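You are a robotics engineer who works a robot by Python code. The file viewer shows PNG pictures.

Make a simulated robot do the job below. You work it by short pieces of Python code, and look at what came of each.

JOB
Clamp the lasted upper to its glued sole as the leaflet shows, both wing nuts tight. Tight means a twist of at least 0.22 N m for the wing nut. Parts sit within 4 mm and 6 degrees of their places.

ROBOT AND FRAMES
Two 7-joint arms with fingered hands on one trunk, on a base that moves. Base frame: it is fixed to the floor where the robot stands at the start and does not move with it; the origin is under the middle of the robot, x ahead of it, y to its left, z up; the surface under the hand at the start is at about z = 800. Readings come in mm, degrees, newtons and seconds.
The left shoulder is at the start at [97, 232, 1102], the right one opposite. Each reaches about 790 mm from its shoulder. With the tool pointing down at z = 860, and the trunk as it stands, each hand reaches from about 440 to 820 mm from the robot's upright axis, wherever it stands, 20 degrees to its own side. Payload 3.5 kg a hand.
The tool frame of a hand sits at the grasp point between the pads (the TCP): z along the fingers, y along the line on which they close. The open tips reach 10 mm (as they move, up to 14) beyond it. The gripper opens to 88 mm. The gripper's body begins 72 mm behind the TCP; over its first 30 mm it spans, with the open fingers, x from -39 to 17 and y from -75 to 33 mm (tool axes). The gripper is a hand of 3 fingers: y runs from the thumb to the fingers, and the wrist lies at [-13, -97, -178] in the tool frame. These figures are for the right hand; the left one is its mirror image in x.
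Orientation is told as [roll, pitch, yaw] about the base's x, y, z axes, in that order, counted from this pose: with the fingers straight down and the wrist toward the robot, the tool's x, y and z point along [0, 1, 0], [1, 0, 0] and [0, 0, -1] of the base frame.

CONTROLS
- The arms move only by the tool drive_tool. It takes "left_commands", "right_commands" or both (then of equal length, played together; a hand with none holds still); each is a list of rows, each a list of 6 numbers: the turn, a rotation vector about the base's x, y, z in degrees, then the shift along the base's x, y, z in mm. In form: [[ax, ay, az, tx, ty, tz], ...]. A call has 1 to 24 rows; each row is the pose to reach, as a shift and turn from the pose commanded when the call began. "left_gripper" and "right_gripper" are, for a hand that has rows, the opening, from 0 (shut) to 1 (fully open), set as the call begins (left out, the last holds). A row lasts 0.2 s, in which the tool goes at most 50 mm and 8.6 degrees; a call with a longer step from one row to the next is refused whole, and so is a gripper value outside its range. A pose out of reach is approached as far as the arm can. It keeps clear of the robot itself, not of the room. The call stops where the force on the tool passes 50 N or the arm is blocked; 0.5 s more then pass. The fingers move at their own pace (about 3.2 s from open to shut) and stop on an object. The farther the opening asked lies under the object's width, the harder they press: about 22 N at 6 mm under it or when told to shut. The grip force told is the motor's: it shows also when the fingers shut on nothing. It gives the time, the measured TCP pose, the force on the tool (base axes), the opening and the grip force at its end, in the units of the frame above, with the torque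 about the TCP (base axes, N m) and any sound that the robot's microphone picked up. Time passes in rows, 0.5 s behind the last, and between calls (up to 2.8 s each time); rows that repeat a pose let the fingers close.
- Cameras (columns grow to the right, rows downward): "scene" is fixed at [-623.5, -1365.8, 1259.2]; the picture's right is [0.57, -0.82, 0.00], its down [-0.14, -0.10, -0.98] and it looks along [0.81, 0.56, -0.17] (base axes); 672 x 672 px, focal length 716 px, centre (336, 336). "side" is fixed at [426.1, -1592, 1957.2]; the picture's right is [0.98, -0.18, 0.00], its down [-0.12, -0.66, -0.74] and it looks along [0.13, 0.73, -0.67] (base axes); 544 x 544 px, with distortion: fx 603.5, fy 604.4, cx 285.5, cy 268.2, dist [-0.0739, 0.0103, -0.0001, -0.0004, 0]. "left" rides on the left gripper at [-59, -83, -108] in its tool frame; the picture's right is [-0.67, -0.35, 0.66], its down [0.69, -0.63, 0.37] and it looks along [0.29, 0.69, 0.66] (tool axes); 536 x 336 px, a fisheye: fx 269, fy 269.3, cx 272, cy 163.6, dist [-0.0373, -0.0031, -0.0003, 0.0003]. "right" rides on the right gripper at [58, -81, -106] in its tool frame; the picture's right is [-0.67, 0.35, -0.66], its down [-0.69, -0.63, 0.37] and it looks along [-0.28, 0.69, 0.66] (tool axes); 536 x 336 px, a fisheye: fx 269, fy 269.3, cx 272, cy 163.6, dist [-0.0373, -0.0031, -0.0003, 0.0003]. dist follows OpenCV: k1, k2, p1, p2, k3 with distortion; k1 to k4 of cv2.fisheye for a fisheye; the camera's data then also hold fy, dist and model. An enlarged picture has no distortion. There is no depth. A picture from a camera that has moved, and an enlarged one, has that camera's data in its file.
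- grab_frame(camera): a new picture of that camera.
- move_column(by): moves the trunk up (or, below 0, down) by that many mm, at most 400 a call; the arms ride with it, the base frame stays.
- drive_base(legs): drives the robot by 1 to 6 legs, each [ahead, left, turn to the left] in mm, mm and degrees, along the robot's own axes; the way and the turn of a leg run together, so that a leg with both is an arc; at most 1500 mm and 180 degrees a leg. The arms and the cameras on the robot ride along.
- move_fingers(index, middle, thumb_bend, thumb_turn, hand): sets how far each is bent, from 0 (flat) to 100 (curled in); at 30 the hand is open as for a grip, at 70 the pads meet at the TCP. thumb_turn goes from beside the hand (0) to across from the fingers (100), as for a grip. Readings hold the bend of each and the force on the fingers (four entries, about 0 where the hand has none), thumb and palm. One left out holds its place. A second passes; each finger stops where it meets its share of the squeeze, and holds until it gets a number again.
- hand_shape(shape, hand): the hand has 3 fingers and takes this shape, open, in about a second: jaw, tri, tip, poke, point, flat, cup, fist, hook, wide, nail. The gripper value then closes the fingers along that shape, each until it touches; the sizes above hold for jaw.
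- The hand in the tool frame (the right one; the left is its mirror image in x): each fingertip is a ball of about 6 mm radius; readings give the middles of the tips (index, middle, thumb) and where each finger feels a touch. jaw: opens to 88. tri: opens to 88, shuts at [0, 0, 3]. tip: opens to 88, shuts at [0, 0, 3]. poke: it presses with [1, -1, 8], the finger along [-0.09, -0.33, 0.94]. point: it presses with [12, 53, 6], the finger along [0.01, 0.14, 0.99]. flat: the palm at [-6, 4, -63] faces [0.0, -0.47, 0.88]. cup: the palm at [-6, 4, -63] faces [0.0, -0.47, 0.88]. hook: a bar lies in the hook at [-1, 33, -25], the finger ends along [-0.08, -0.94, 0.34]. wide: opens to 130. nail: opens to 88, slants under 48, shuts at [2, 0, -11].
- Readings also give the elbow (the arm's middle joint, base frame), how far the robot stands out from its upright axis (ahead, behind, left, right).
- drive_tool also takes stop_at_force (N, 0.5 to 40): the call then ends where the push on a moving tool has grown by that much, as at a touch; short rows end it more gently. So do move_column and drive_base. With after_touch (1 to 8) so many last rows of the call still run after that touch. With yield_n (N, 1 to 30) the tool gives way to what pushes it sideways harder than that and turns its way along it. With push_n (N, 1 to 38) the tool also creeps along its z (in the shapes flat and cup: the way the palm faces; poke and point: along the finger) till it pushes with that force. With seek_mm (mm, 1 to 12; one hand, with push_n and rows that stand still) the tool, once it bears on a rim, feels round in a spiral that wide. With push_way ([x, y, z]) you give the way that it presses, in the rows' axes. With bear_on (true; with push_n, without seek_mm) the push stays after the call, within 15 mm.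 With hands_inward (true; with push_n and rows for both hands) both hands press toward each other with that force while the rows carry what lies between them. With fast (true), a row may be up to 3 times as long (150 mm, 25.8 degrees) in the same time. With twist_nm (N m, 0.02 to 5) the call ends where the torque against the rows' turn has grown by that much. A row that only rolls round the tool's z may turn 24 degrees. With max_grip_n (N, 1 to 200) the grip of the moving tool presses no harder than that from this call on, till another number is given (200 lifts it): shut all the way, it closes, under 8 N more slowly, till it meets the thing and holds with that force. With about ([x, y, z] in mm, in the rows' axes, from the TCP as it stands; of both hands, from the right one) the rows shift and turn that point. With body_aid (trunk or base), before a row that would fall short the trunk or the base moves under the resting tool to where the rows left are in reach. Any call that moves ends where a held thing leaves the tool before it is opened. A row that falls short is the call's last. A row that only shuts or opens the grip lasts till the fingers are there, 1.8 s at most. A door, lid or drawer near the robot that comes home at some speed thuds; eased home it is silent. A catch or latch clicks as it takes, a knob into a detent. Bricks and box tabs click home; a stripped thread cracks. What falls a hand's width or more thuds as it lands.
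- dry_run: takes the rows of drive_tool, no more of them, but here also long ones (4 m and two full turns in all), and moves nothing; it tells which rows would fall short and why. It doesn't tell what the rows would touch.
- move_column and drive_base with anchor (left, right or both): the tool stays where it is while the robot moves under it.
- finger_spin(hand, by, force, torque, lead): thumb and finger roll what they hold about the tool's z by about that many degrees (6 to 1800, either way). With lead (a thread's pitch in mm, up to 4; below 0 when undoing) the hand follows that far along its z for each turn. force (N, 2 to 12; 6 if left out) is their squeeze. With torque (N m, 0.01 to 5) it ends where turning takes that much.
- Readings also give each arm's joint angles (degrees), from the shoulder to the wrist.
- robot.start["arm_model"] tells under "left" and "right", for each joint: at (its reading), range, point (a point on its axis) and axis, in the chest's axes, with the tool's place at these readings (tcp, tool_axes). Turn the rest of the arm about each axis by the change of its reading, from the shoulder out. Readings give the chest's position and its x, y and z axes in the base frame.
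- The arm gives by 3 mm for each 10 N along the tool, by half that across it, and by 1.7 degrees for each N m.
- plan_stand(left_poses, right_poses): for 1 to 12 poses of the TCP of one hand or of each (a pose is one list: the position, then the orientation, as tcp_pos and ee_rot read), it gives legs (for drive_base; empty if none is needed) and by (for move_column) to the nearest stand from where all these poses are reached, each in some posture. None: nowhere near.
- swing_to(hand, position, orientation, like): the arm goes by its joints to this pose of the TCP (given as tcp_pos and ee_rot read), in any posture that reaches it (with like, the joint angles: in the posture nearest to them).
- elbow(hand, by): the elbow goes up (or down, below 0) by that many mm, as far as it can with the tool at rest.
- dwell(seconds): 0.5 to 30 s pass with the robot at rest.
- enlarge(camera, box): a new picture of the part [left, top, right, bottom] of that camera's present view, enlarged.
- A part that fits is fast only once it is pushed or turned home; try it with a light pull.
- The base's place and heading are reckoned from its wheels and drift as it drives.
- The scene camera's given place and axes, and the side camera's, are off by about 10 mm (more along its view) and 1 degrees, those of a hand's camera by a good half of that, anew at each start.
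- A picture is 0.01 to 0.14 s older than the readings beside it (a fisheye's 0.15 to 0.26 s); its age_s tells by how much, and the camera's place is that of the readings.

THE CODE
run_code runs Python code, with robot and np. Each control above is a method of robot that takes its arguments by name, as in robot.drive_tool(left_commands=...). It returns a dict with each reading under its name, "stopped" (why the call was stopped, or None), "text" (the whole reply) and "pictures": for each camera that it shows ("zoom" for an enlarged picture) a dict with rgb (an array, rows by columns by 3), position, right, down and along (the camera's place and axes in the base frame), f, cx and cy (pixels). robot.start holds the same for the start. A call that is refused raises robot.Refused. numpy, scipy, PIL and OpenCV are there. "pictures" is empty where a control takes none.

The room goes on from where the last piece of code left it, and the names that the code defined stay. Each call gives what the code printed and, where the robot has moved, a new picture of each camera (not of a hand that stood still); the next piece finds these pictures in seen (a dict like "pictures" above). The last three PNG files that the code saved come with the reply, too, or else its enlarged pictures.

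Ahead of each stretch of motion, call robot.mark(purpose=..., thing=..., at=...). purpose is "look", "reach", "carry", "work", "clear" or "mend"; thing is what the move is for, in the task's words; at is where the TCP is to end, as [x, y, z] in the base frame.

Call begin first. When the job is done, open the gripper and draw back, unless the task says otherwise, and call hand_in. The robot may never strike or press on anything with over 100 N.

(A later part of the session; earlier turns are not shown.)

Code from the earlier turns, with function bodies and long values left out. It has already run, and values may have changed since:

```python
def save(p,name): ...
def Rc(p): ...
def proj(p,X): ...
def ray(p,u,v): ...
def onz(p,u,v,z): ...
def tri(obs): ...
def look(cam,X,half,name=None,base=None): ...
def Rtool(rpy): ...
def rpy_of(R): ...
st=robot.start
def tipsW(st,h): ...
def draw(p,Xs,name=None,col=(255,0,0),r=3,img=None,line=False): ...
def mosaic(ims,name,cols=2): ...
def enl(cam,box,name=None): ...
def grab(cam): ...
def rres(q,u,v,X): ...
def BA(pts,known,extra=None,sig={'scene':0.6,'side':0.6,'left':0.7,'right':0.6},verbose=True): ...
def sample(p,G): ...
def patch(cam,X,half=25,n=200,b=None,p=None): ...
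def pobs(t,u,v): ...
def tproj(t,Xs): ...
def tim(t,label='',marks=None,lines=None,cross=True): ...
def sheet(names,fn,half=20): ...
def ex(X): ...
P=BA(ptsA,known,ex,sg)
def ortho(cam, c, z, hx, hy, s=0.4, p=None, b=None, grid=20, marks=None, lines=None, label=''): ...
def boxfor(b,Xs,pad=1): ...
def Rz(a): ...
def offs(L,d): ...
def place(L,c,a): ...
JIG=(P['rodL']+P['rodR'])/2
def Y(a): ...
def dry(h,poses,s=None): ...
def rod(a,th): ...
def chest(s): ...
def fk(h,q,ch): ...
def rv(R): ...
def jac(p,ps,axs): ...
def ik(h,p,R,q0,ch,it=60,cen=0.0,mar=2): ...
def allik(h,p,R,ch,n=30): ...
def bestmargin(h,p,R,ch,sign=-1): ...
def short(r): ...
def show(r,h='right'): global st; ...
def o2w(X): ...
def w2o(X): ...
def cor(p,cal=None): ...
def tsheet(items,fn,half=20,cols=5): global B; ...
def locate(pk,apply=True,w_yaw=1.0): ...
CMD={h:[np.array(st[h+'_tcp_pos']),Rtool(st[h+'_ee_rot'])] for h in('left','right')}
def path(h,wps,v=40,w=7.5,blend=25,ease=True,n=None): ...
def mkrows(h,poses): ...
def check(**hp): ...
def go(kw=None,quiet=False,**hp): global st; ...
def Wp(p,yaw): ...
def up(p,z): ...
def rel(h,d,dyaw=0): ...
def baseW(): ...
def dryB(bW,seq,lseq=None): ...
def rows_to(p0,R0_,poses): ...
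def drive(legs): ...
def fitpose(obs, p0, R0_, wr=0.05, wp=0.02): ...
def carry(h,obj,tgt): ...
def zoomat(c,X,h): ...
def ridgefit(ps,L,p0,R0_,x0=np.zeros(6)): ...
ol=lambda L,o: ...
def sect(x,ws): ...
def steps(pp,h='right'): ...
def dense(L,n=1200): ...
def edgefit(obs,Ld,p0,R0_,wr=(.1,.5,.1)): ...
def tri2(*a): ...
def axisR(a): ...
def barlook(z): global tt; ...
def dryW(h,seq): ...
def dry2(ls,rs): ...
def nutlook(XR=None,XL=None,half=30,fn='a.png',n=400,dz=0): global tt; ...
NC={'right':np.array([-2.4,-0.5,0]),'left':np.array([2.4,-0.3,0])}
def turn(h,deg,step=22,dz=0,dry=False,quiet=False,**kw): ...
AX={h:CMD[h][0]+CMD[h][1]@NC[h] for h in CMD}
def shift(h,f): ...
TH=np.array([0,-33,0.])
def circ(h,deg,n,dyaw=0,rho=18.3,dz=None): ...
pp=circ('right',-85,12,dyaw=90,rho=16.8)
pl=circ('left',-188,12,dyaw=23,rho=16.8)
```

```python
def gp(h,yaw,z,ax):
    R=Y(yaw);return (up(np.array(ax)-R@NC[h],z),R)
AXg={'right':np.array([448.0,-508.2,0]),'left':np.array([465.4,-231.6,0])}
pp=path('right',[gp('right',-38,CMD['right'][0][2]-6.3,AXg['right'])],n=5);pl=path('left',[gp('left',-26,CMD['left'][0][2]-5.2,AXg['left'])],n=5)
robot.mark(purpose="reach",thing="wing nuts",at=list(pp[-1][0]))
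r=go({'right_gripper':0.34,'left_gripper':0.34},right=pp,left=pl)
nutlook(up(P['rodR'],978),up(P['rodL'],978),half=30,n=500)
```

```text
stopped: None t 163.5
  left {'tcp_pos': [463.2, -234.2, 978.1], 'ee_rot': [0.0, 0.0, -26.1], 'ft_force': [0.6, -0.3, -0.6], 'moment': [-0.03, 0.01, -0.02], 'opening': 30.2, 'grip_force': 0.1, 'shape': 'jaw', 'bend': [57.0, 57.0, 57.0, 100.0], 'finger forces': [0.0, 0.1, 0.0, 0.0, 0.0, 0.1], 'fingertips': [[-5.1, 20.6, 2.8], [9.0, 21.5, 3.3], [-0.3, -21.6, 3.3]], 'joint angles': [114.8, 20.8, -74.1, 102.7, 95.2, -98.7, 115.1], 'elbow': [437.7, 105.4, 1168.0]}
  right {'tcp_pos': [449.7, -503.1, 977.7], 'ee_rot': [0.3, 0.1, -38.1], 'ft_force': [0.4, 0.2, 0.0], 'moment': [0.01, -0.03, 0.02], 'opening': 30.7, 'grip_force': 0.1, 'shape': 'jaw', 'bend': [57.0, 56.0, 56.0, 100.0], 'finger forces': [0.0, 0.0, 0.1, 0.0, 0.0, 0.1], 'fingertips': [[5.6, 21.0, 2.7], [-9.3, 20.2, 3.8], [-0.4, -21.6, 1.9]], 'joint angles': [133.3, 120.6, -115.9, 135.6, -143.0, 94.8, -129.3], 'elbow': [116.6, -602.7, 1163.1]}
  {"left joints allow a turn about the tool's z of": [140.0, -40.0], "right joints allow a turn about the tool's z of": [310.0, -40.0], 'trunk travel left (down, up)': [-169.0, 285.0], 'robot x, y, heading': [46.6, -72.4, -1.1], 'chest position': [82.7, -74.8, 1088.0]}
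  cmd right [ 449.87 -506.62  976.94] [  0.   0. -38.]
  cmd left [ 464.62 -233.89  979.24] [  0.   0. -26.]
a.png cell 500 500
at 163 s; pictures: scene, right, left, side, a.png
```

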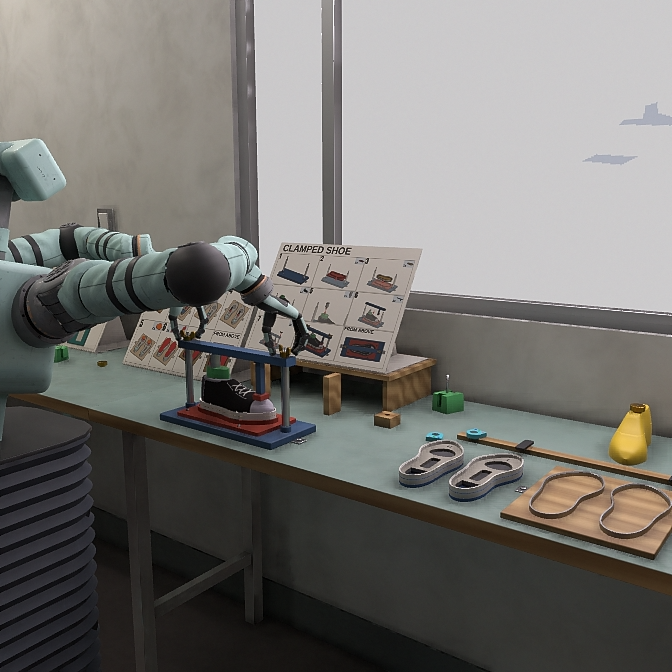

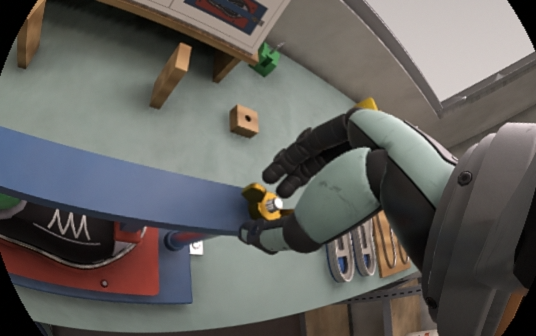

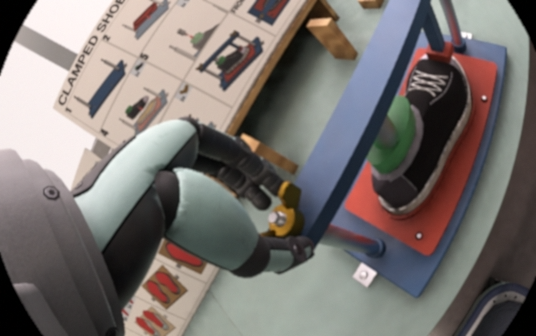

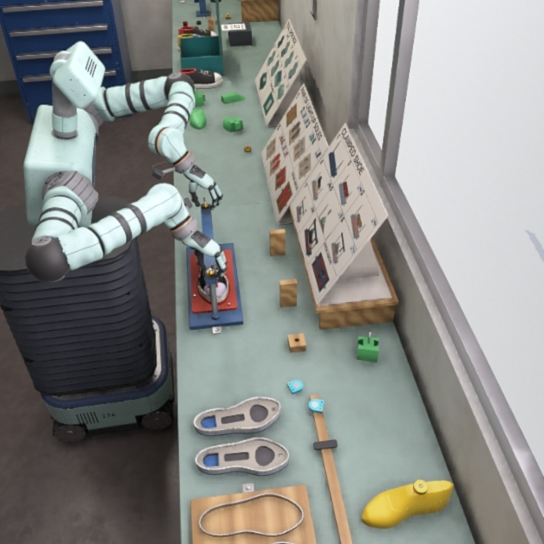

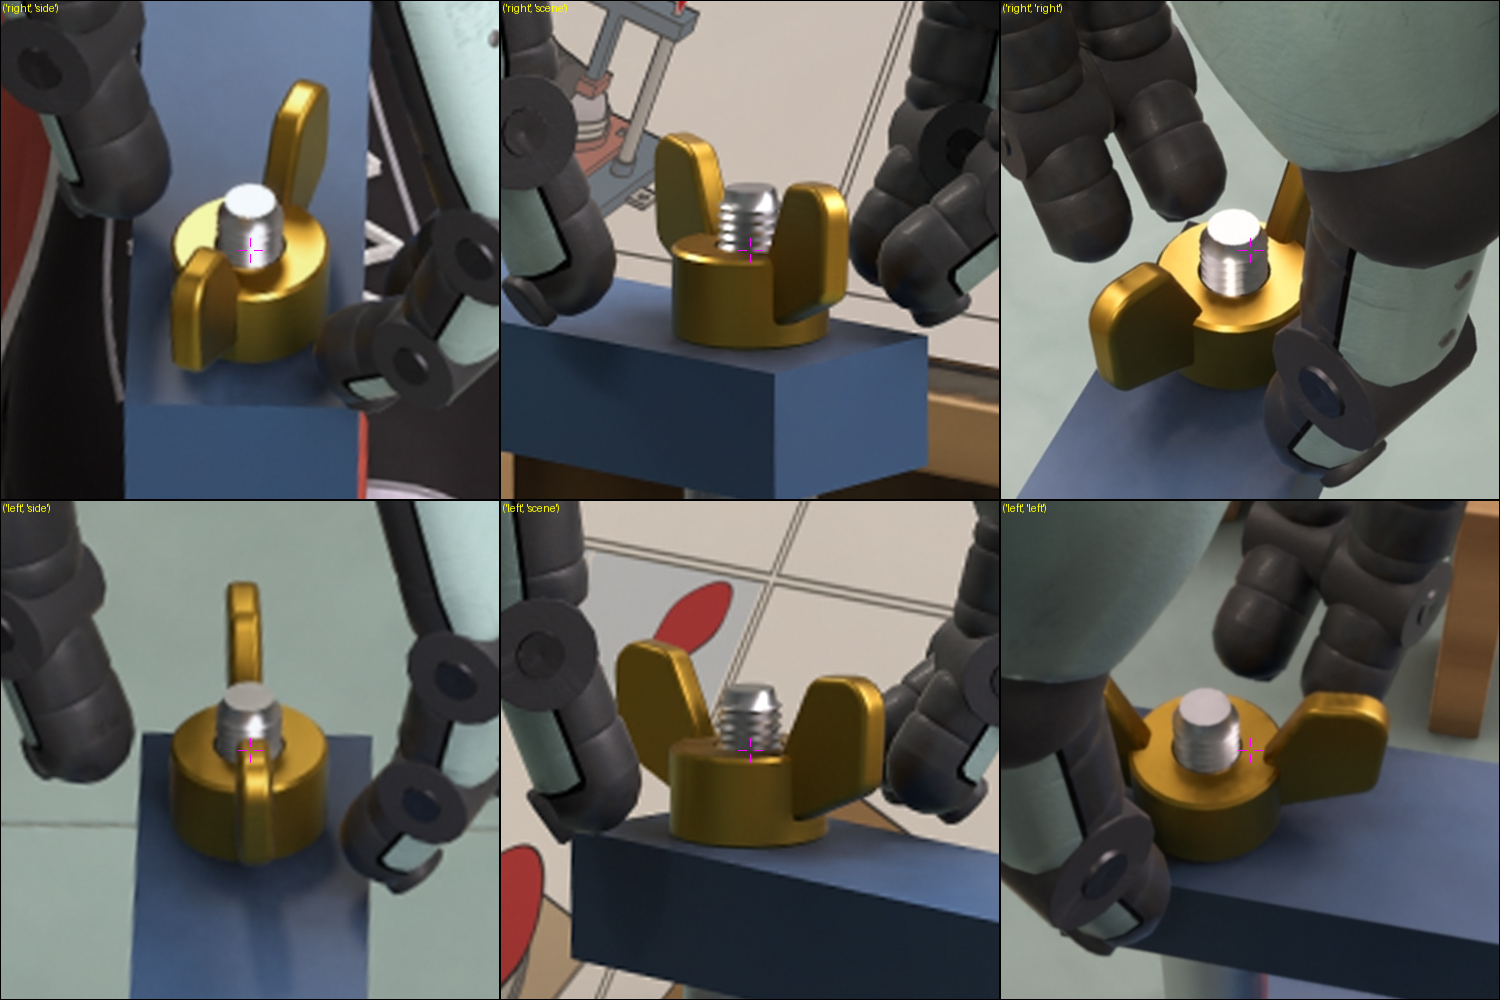

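```python
pr=(CMD['right'][0]+CMD['right'][1]@[0,0.8,0],CMD['right'][1]);pl_=gp('left',-18,CMD['left'][0][2],AXg['left']+[0.3,0,0])
r=go({'right_gripper':0.0,'left_gripper':0.0,'max_grip_n':200},right=[pr]*7,left=[pl_]*7)
nutlook(up(P['rodR'],978),up(P['rodL'],978),half=30,n=500)
```

```text
stopped: None t 165.3
  left {'tcp_pos': [464.6, -235.4, 976.8], 'ee_rot': [-0.2, 0.2, -18.3], 'ft_force': [-0.5, -2.0, -0.4], 'mean force': [0.02, -0.82, -0.06], 'moment': [-0.03, -0.02, -0.04], 'opening': 9.6, 'grip_force': 21.8, 'shape': 'jaw', 'bend': [68.0, 67.0, 62.0, 100.0], 'finger forces': [13.1, 6.7, 0.1, 0.0, 16.3, 0.0], 'fingertips': [[-5.0, 7.2, 4.0], [9.2, 8.5, 3.1], [0.4, -14.3, 1.6]], 'touch': [[-3.1, 6.1, 4.2], [6.8, 6.6, 4.0], [0.5, -10.3, 2.0]], 'joint angles': [118.3, 19.2, -76.6, 100.9, 98.8, -101.7, 124.5], 'elbow': [431.9, 90.1, 1180.8]}
  right {'tcp_pos': [450.4, -503.9, 977.7], 'ee_rot': [0.3, 0.1, -38.0], 'ft_force': [2.3, 3.1, -0.6], 'mean force': [1.39, 0.72, 0.24], 'moment': [-0.04, -0.05, 0.01], 'opening': 8.7, 'grip_force': 22.8, 'shape': 'jaw', 'bend': [69.0, 65.0, 65.0, 100.0], 'finger forces': [11.6, 8.8, 0.1, 0.1, 19.9, 0.1], 'fingertips': [[5.7, 7.4, 2.8], [-9.8, 10.6, 3.1], [1.3, -10.5, 1.9]], 'touch': [[2.3, 5.7, 2.7], [-8.4, 7.4, 2.3], [-0.6, -7.8, 2.0]], 'joint angles': [133.3, 120.6, -116.0, 135.6, -143.0, 94.6, -129.2], 'elbow': [116.6, -602.7, 1163.1]}
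  {"left joints allow a turn about the tool's z of": [150.0, -30.0], "right joints allow a turn about the tool's z of": [310.0, -40.0], 'trunk travel left (down, up)': [-169.0, 285.0], 'robot x, y, heading': [46.6, -72.4, -1.1], 'chest position': [84.0, -75.1, 1087.2]}
  cmd right [ 450.5  -507.11  976.94] [  0.   0. -38.]
  cmd left [ 465.24 -233.98  979.24] [  0.   0. -18.]
a.png cell 500 500
at 165 s; pictures: scene, right, left, side, a.png
```

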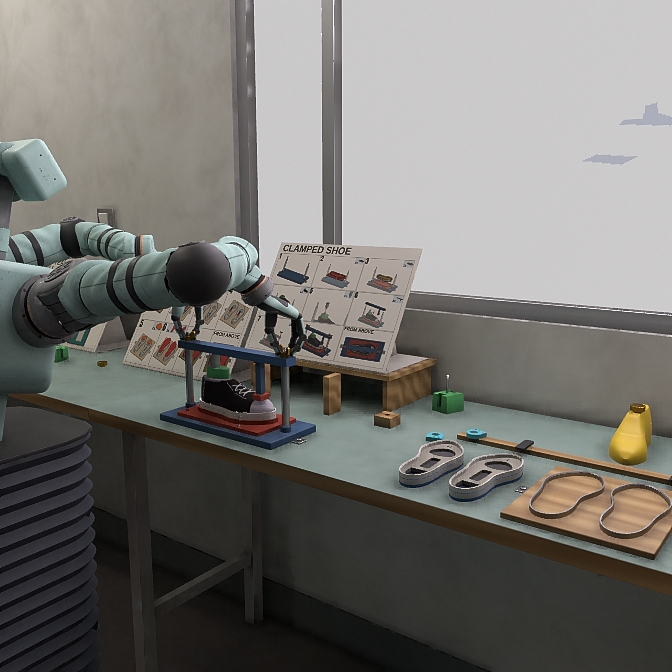

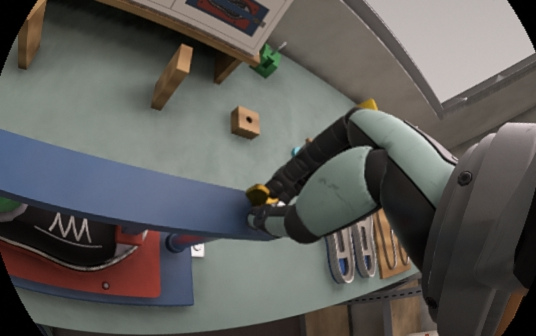

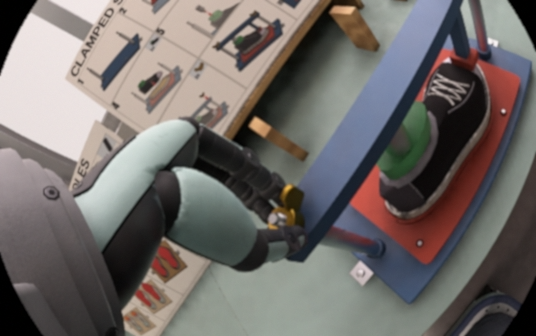

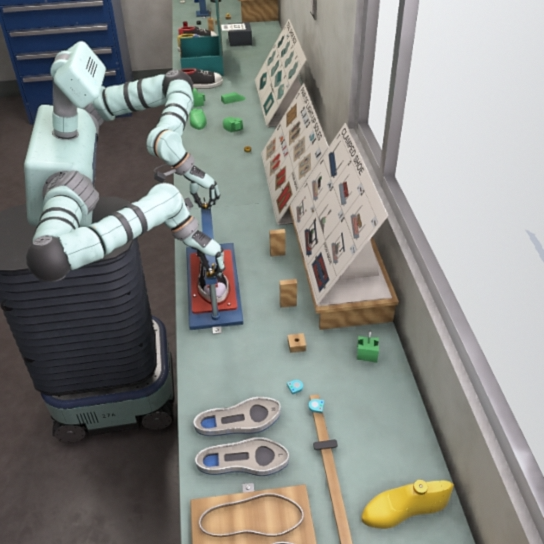

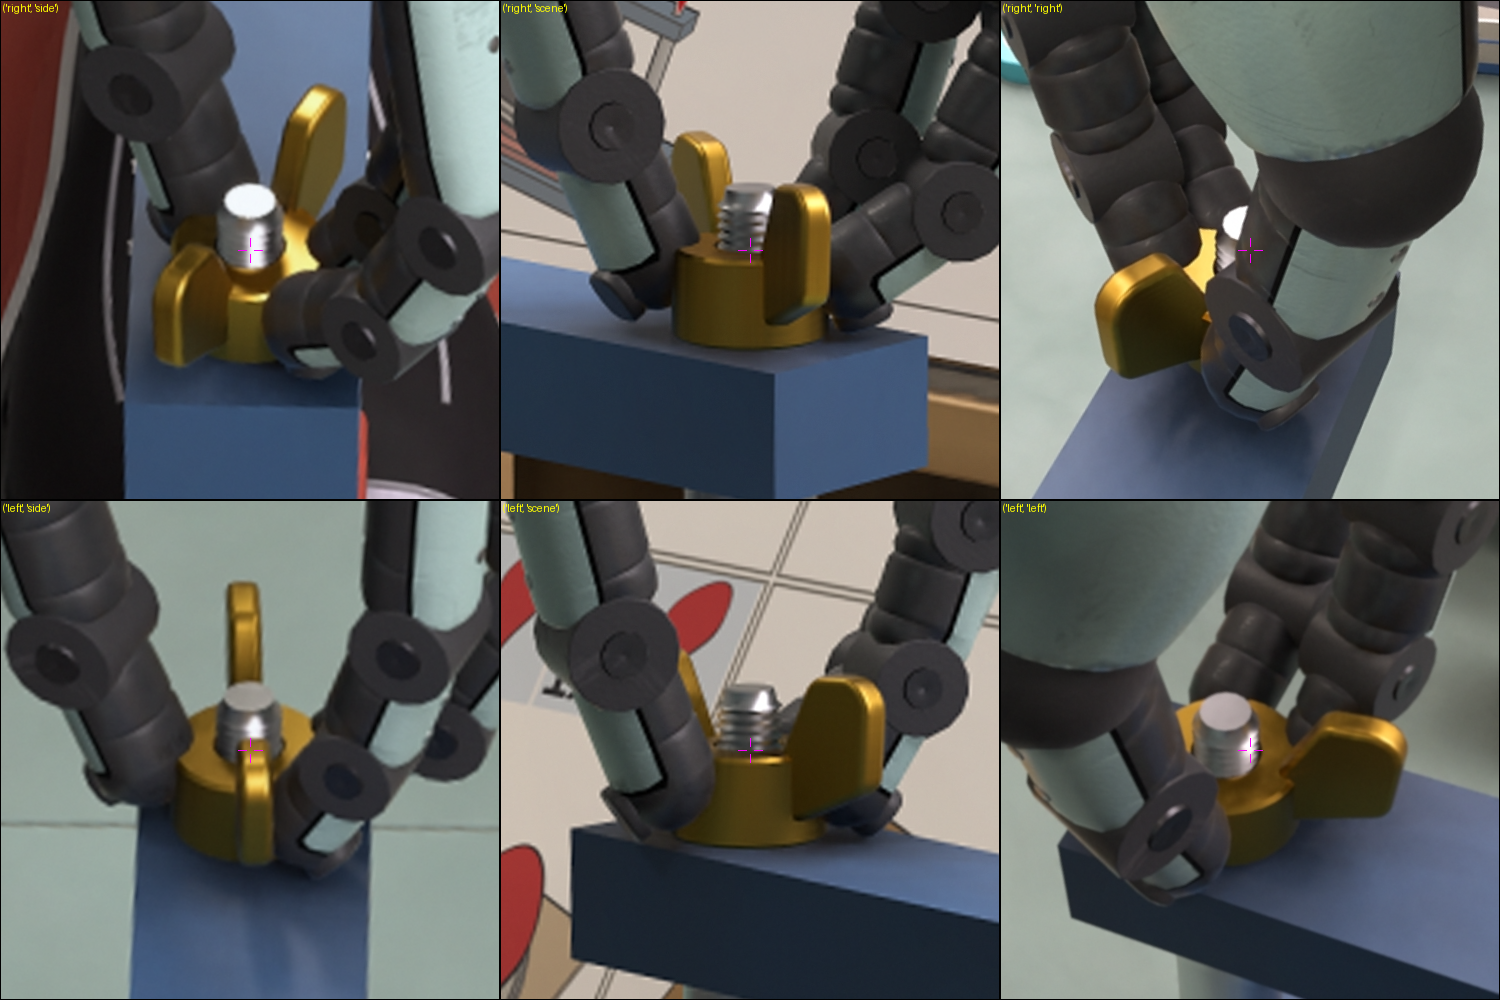

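```python
def tq(h,r):
    F=np.array(r[h+'_ft_force']);M=np.array(r[h+'_moment']);d=-(CMD[h][1]@NC[h]);return round(float((M+np.cross(d/1000,F))[2]),3)
robot.mark(purpose="work",thing="toe-end wing nut",at=list(CMD['right'][0]))
r=turn('right',-90,step=5,twist_nm=0.15);print('torque',tq('right',r))
robot.mark(purpose="work",thing="heel-end wing nut",at=list(CMD['left'][0]))
r=turn('left',-90,step=5,dz=0.8,twist_nm=0.15);print('torque',tq('left',r),tq('right',r))
nutlook(up(P['rodR'],978),up(P['rodL'],978),half=30,n=500)
```

```text
stopped: stopped in row 13 (right hand): the torque grew by the amount asked; the commanded pose is now the measured one t 168.4
  right {'tcp_pos': [455.2, -505.8, 978.1], 'ee_rot': [0.5, 0.3, -96.4], 'ft_force': [6.0, 0.8, 0.3], 'moment': [-0.04, 0.0, 0.08], 'opening': 6.5, 'grip_force': 22.4, 'shape': 'jaw', 'bend': [73.0, 63.0, 66.0, 100.0], 'finger forces': [15.0, 13.7, 0.0, 0.0, 20.8, 0.0], 'fingertips': [[4.0, 0.7, -0.2], [-5.2, 13.5, 3.4], [-1.6, -9.3, 2.0]], 'touch': [[2.2, 1.1, 1.7], [-5.6, 9.7, 4.2], [-1.1, -6.4, 1.9]], 'joint angles': [132.2, 97.4, -118.9, 122.6, -145.5, 131.1, -89.3], 'elbow': [219.0, -573.5, 1218.9]}
  {"right joints allow a turn about the tool's z of": [250.0, -90.0], 'trunk travel left (down, up)': [-169.0, 285.0], 'robot x, y, heading': [46.6, -72.4, -1.1], 'chest position': [83.7, -75.3, 1088.3], 'stopped in row 13 (right hand)': 'the torque grew by the amount asked; the commanded pose is now the measured one'}
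  cmd [ 450.96 -509.46  978.1 ] [  0.    0.  -96.4]
torque 0.086
stopped: None t 172.4
  left {'tcp_pos': [463.4, -233.9, 977.4], 'ee_rot': [0.0, -0.1, -108.0], 'ft_force': [1.8, -2.9, -0.3], 'moment': [-0.02, 0.02, 0.13], 'opening': 7.8, 'grip_force': 22.0, 'shape': 'jaw', 'bend': [66.0, 68.0, 63.0, 100.0], 'finger forces': [20.3, 7.4, 0.0, 0.0, 21.6, 0.1], 'fingertips': [[-3.4, 8.9, 3.3], [10.6, 7.2, 2.9], [-2.7, -12.4, 1.9]], 'touch': [[-4.0, 7.1, 4.2], [8.1, 6.5, 3.1], [-2.4, -9.6, 2.3]], 'joint angles': [94.6, 18.6, -52.7, 86.4, 121.2, -89.3, 3.3], 'elbow': [443.3, 126.4, 1071.2]}
  {"left joints allow a turn about the tool's z of": [60.0, -120.0], 'trunk travel left (down, up)': [-169.0, 285.0], 'robot x, y, heading': [46.6, -72.4, -1.1], 'chest position': [84.5, -75.8, 1088.4]}
  cmd [ 463.32 -231.14  980.04] [   0.    0. -108.]
torque 0.136 0.025
a.png cell 500 500
at 172 s; pictures: scene, right, left, side, a.png
```

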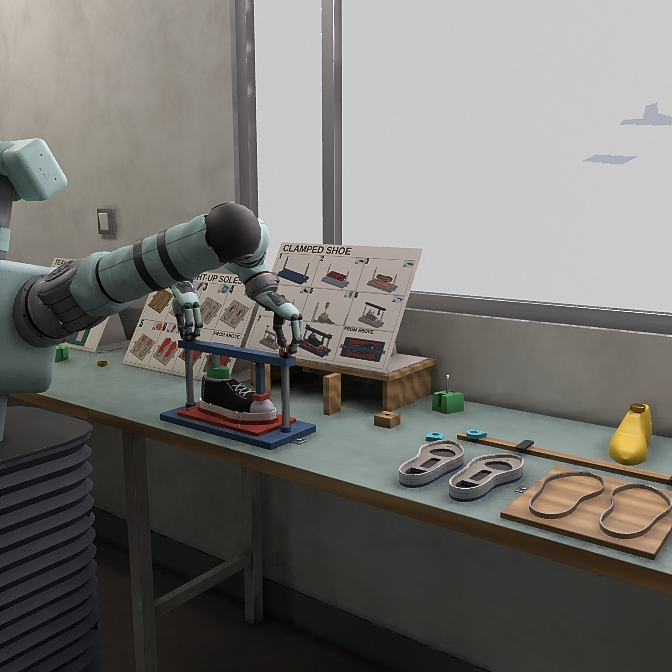

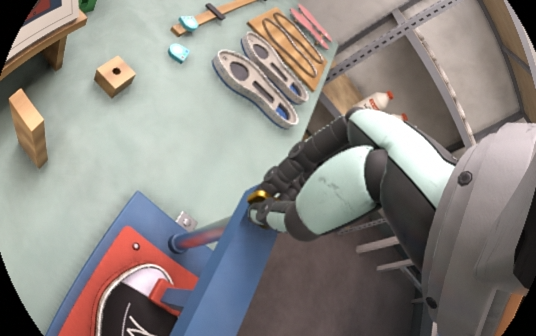

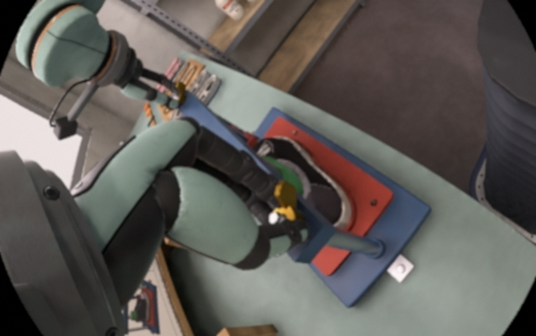

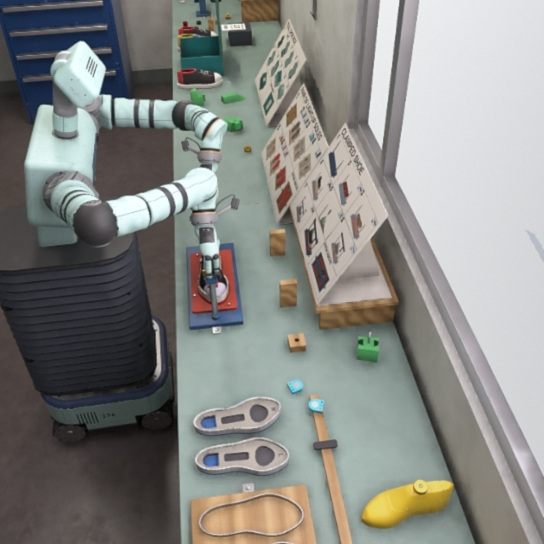

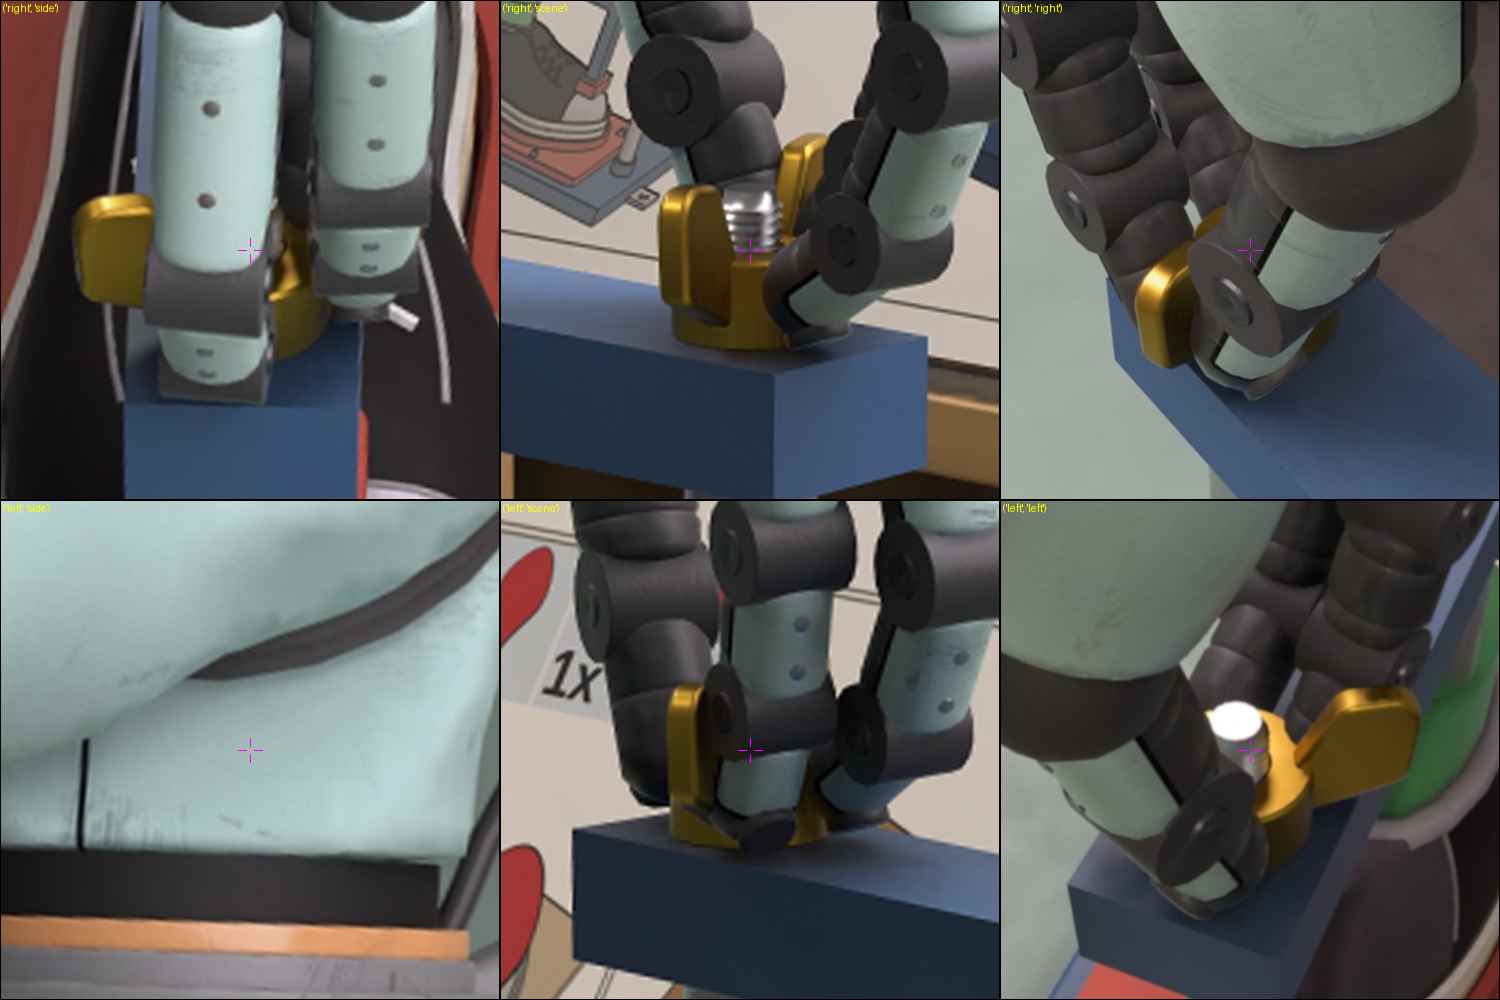

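```python
d=turn('left',-42,step=3,dry=True);print(d)
r=turn('left',-42,step=3,twist_nm=0.18);print('torque',tq('left',r),tq('right',r),r['right_ft_force'],r['right_tcp_pos'],r['right_fingertips'])
nutlook(up(P['rodR'],978),up(P['rodL'],978),half=30,n=500)
```

```text
every row is in reach
left fingertips at the last pose, as now bent (base frame): [[453.0, -235.0, 974.0], [461.0, -245.0, 975.0], [472.0, -224.0, 976.0]]
stopped: stopped in row 7 (left hand): the torque grew by the amount asked; the commanded pose is now the measured one t 174.5
  left {'tcp_pos': [464.0, -232.5, 977.0], 'ee_rot': [-0.3, -0.1, -126.5], 'ft_force': [0.0, -0.6, 0.3], 'moment': [-0.06, -0.03, 0.34], 'opening': 7.8, 'grip_force': 21.4, 'shape': 'jaw', 'bend': [65.0, 69.0, 63.0, 100.0], 'finger forces': [22.5, 5.6, 0.1, 0.1, 24.0, 0.1], 'fingertips': [[-4.5, 9.9, 4.1], [10.6, 7.2, 2.9], [-2.3, -13.3, 1.7]], 'touch': [[-6.6, 7.9, 5.0], [6.7, 6.1, 2.1], [-0.9, -10.1, 1.2]], 'joint angles': [96.0, 13.6, -50.8, 75.1, 134.7, -101.2, -14.3], 'elbow': [441.8, 97.9, 1069.2]}
  {"left joints allow a turn about the tool's z of": [40.0, -140.0], 'trunk travel left (down, up)': [-169.0, 285.0], 'robot x, y, heading': [46.6, -72.4, -1.1], 'chest position': [84.0, -75.6, 1088.4], 'stopped in row 7 (left hand)': 'the torque grew by the amount asked; the commanded pose is now the measured one'}
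  cmd [ 463.59 -230.41  977.  ] [   0.     0.  -126.5]
torque 0.341 0.155 [1.8, -2.7, -0.3] [455.2, -506.8, 977.0] [[6.1, 2.5, 1.9], [-8.9, 11.5, 3.4], [1.3, -8.8, 1.5]]
a.png cell 500 500
at 174 s; pictures: scene, left, side, a.png
```

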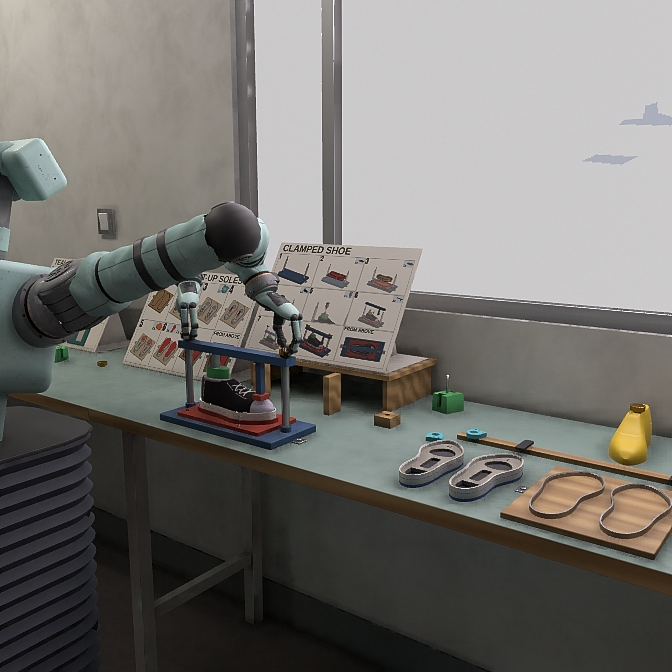

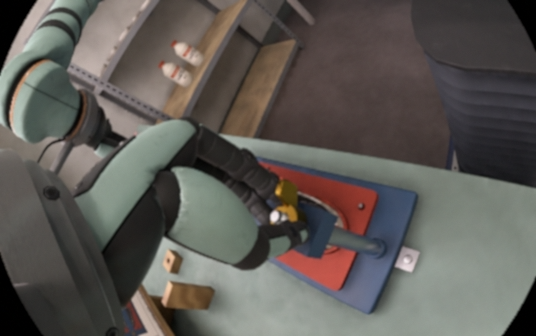

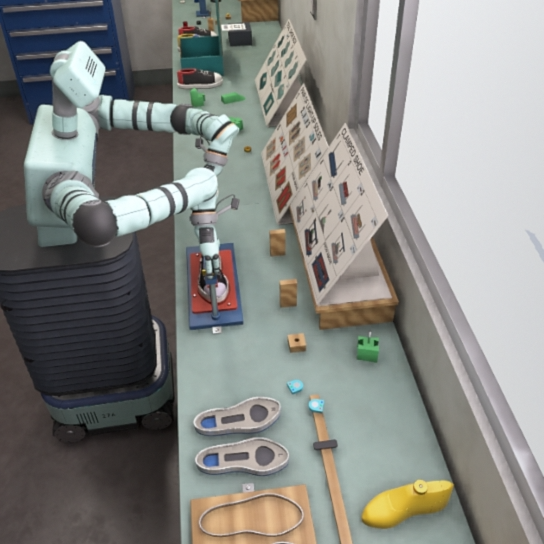

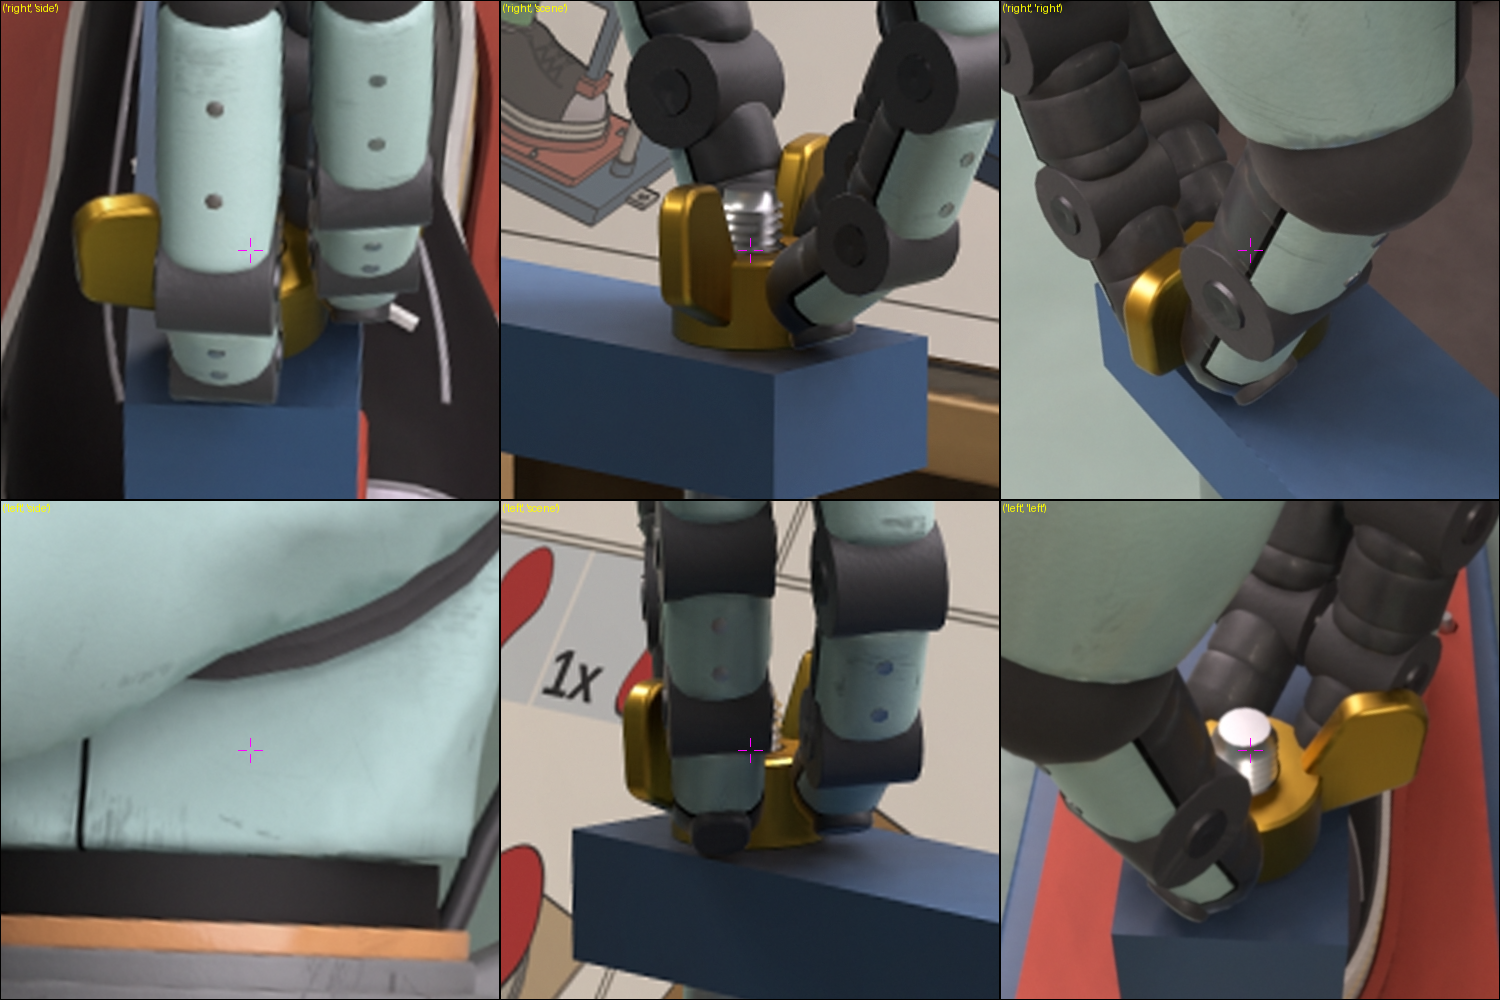

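```python
CMD['right'][0]=np.array([455.2,-506.2,977.6])
robot.mark(purpose="work",thing="toe-end wing nut",at=[451.5,-506.5,977.6])
r=go(right=[rel('right',[-1.8,-0.2,0]),rel('right',[-3.6,-0.4,0])]);t0=tq('right',r);print('torque R',t0,'L',tq('left',r))
r=turn('right',-54,step=3,twist_nm=float(np.clip(0.30-t0,0.1,0.3)));print('torque R',tq('right',r),'L',tq('left',r))
nutlook(up(P['rodR'],978),up(P['rodL'],978),half=30,n=500)
```

```text
stopped: None t 175.1
  right {'tcp_pos': [454.6, -507.1, 976.9], 'ee_rot': [0.6, 0.3, -96.0], 'ft_force': [9.6, -1.2, 0.0], 'moment': [0.0, -0.06, 0.16], 'opening': 5.2, 'grip_force': 21.8, 'shape': 'jaw', 'bend': [72.0, 65.0, 66.0, 100.0], 'finger forces': [7.6, 15.9, 0.1, 0.0, 23.7, 0.1], 'fingertips': [[6.1, 2.5, 1.9], [-10.8, 11.4, 2.8], [1.8, -8.9, 2.4]], 'touch': [[3.9, -0.7, 1.3], [-10.8, 9.1, 3.0], [0.7, -6.5, 2.3]], 'joint angles': [132.5, 98.1, -119.0, 123.2, -146.1, 131.3, -89.8], 'elbow': [219.2, -576.7, 1216.7]}
  {"right joints allow a turn about the tool's z of": [250.0, -90.0], 'trunk travel left (down, up)': [-169.0, 285.0], 'robot x, y, heading': [46.6, -72.3, -1.1], 'chest position': [85.4, -75.2, 1087.9]}
  cmd right [ 451.6 -506.6  977.6] [  0.    0.  -96.4]
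torque R 0.165 L 0.356
stopped: stopped in row 18 (right hand): the torque grew by the amount asked; the commanded pose is now the measured one t 181.0
  right {'tcp_pos': [454.5, -511.8, 976.2], 'ee_rot': [1.3, 0.0, -149.2], 'ft_force': [5.4, -1.0, -0.3], 'moment': [-0.06, 0.03, 0.33], 'opening': 5.6, 'grip_force': 22.1, 'shape': 'jaw', 'bend': [73.0, 62.0, 66.0, 100.0], 'finger forces': [10.1, 22.8, 0.0, 0.0, 27.1, 0.0], 'fingertips': [[4.5, -2.1, -0.4], [-9.0, 14.8, 4.6], [-5.1, -9.0, 0.8]], 'touch': [[1.9, 0.9, 1.7], [-9.8, 12.1, 3.4], [-3.2, -6.8, 0.6]], 'joint angles': [124.1, 88.8, -114.8, 102.0, -133.0, 148.9, -62.8], 'elbow': [259.3, -555.1, 1215.6]}
  {"right joints allow a turn about the tool's z of": [200.0, -150.0], 'trunk travel left (down, up)': [-169.0, 285.0], 'robot x, y, heading': [46.5, -72.3, -1.1], 'chest position': [85.5, -75.7, 1087.8], 'stopped in row 18 (right hand)': 'the torque grew by the amount asked; the commanded pose is now the measured one'}
  cmd [ 450.07 -508.15  976.2 ] [   0.     0.  -149.2]
torque R 0.342 L 0.363
a.png cell 500 500
at 181 s; pictures: scene, right, side, a.png
```

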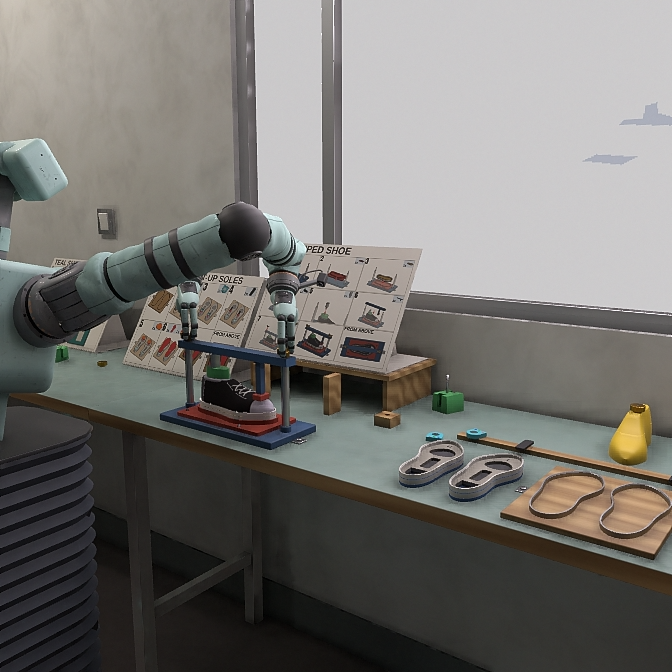

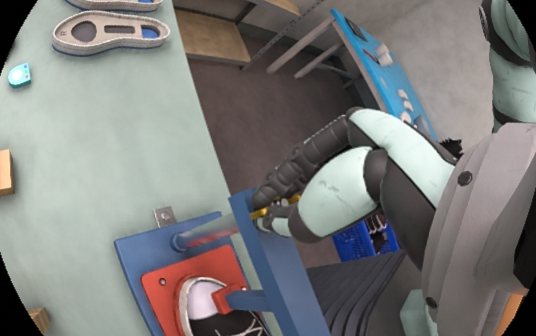

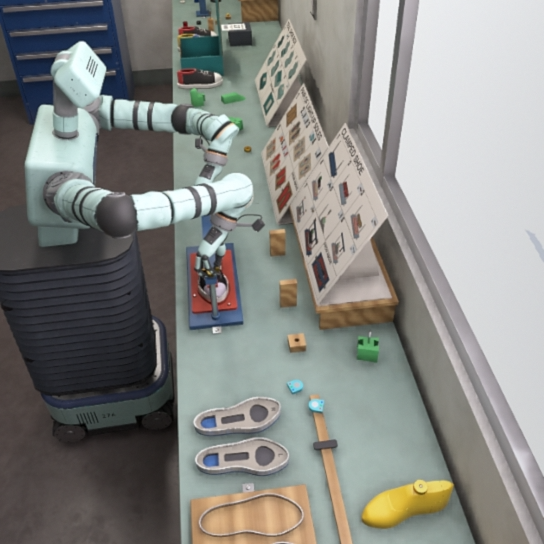

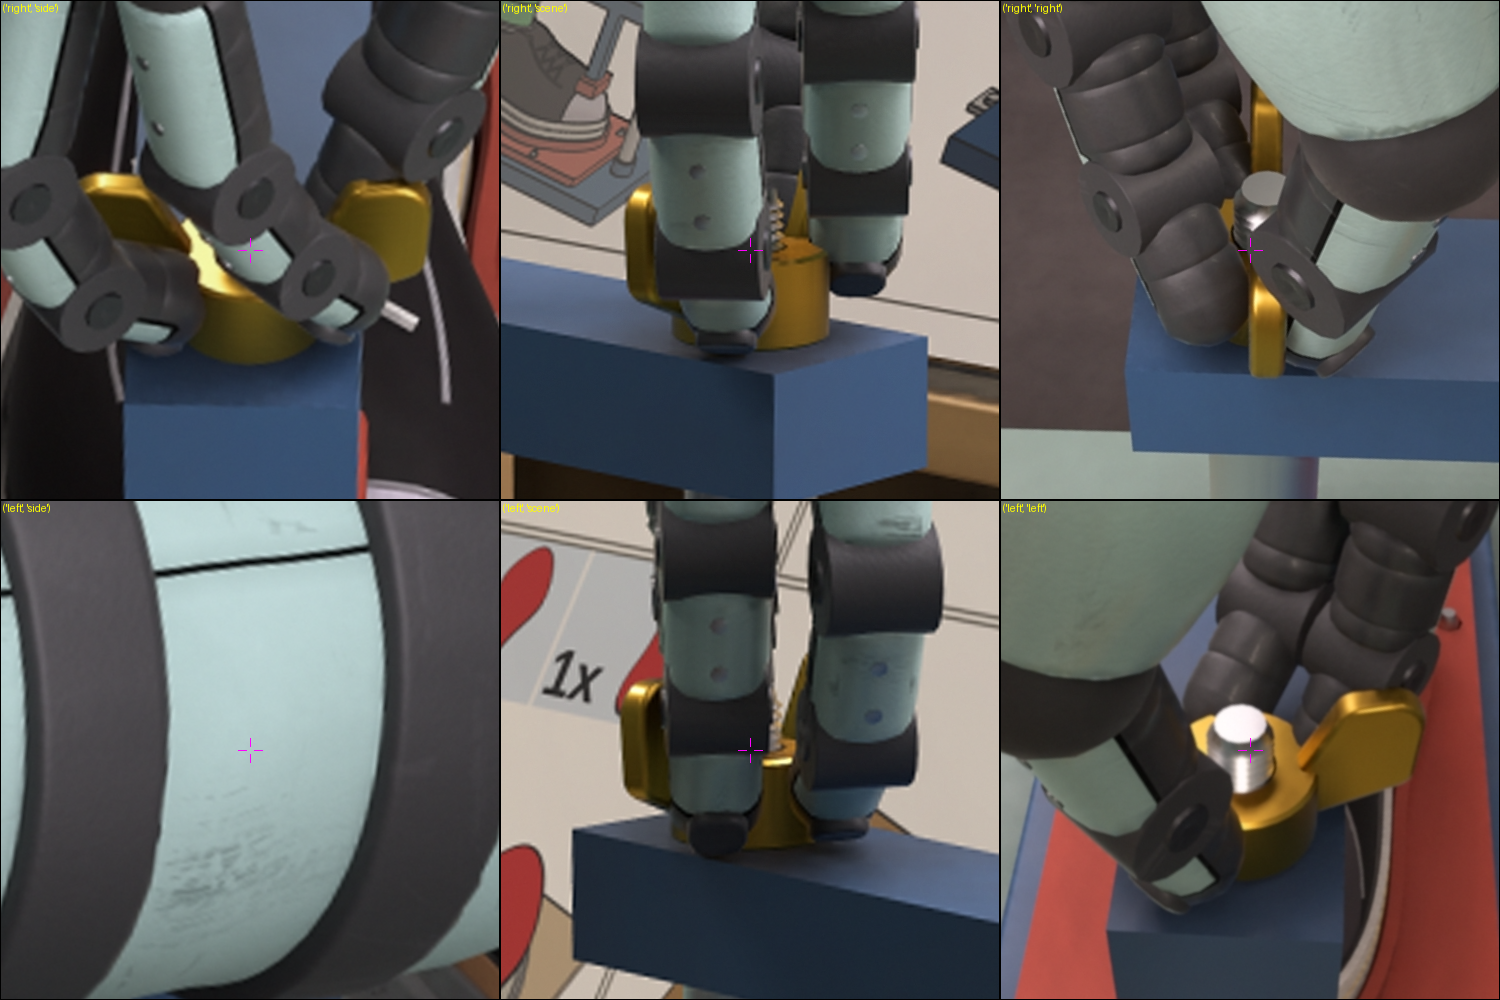

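```python
CMD['right']=[np.array(st['right_tcp_pos']),Rtool(st['right_ee_rot'])];CMD['left']=[np.array(st['left_tcp_pos']),Rtool(st['left_ee_rot'])]
robot.mark(purpose="clear",thing="wing nuts",at=list(w2o([440,-610,1120])))
zs_=[0.2,0.4,0.6,0.8,1,1.5,3,8,20,40]
r=go({'right_gripper':0.7,'left_gripper':0.7},right=[rel('right',[0,0,z]) for z in zs_],left=[rel('left',[0,0,z]) for z in zs_])
pp=path('right',[rel('right',[0,0,30],6),Wp([440,-610,1120],-95)],n=10);pl=path('left',[rel('left',[0,0,30],8),Wp([490,60,1120],-60)],n=10)
print(steps(pp),steps(pl,'left'))
if not r['stopped'] and check(right=pp,left=pl):
    r=go({'right_gripper':1.0,'left_gripper':1.0},right=pp,left=pl)
tt={(n,c):patch(c,up(P[n],976),30,400) for n in('rodR','rodL') for c in('side','scene')}
mosaic([tim(t,str(k),cross=False) for k,t in tt.items()],'a.png',4)
mosaic([tim(patch(c,up(JIG,900),160,700),c,cross=False) for c in('side','scene','left')]+[enl("scene",[290,315,345,370])],'b.png',2)
```

```text
stopped: None t 186.3
  left {'tcp_pos': [463.8, -232.7, 1019.1], 'ee_rot': [-0.5, -0.2, -126.5], 'ft_force': [-0.3, 0.0, 0.8], 'moment': [0.0, 0.03, 0.01], 'opening': 62.5, 'grip_force': 0.1, 'shape': 'jaw', 'bend': [42.0, 42.0, 42.0, 99.0], 'finger forces': [0.1, 0.0, 0.1, 0.1, 0.1, 0.0], 'fingertips': [[-4.7, 35.9, 3.0], [8.8, 37.4, 3.4], [-0.1, -37.9, 2.6]], 'joint angles': [101.2, 14.1, -49.6, 72.5, 139.8, -103.9, -12.0], 'elbow': [444.5, 94.6, 1097.8]}
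  right {'tcp_pos': [450.5, -512.5, 1020.1], 'ee_rot': [0.8, 0.0, -149.7], 'ft_force': [0.2, 0.5, -0.4], 'moment': [0.01, 0.0, -0.01], 'opening': 60.4, 'grip_force': 0.1, 'shape': 'jaw', 'bend': [42.0, 42.0, 43.0, 99.0], 'finger forces': [0.0, 0.0, 0.0, 0.0, 0.0, 0.0], 'fingertips': [[4.2, 37.0, 3.4], [-8.5, 37.0, 2.2], [0.0, -37.7, 2.1]], 'joint angles': [137.2, 87.6, -125.4, 99.3, -134.3, 155.1, -71.2], 'elbow': [257.6, -548.4, 1245.7]}
  {"left joints allow a turn about the tool's z of": [30.0, -140.0], "right joints allow a turn about the tool's z of": [200.0, -140.0], 'trunk travel left (down, up)': [-169.0, 285.0], 'robot x, y, heading': [46.6, -72.4, -1.1], 'chest position': [83.0, -74.6, 1089.2]}
  cmd right [ 454.5 -511.8 1016.2] [   1.3    0.  -149.2]
  cmd left [ 464.1 -232.6 1016.9] [  -0.3   -0.1 -125.9]
(np.float64(5.920258049258159), np.float64(20.563853241061036)) (np.float64(7.218504360285192), np.float64(37.41513672328403))
10 rows; right hand would fall short: row 8, 9, 10 (row 8: joint 1, 3, 5 at its end (1 is at the shoulder); short by 15.0 mm and 6.0 degrees; another posture of the arm reaches the last pose; with body_aid the robot looks for a place from which the rows are in reach)
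left fingertips at the last pose, as now bent (base frame): [[505.0, 16.0, 1118.0], [518.0, 23.0, 1119.0], [474.0, 85.0, 1119.0]]
right finge
a.png cell 400 400
b.png cell 700 700
at 186 s; pictures: scene, right, left, side, a.png, b.png
```

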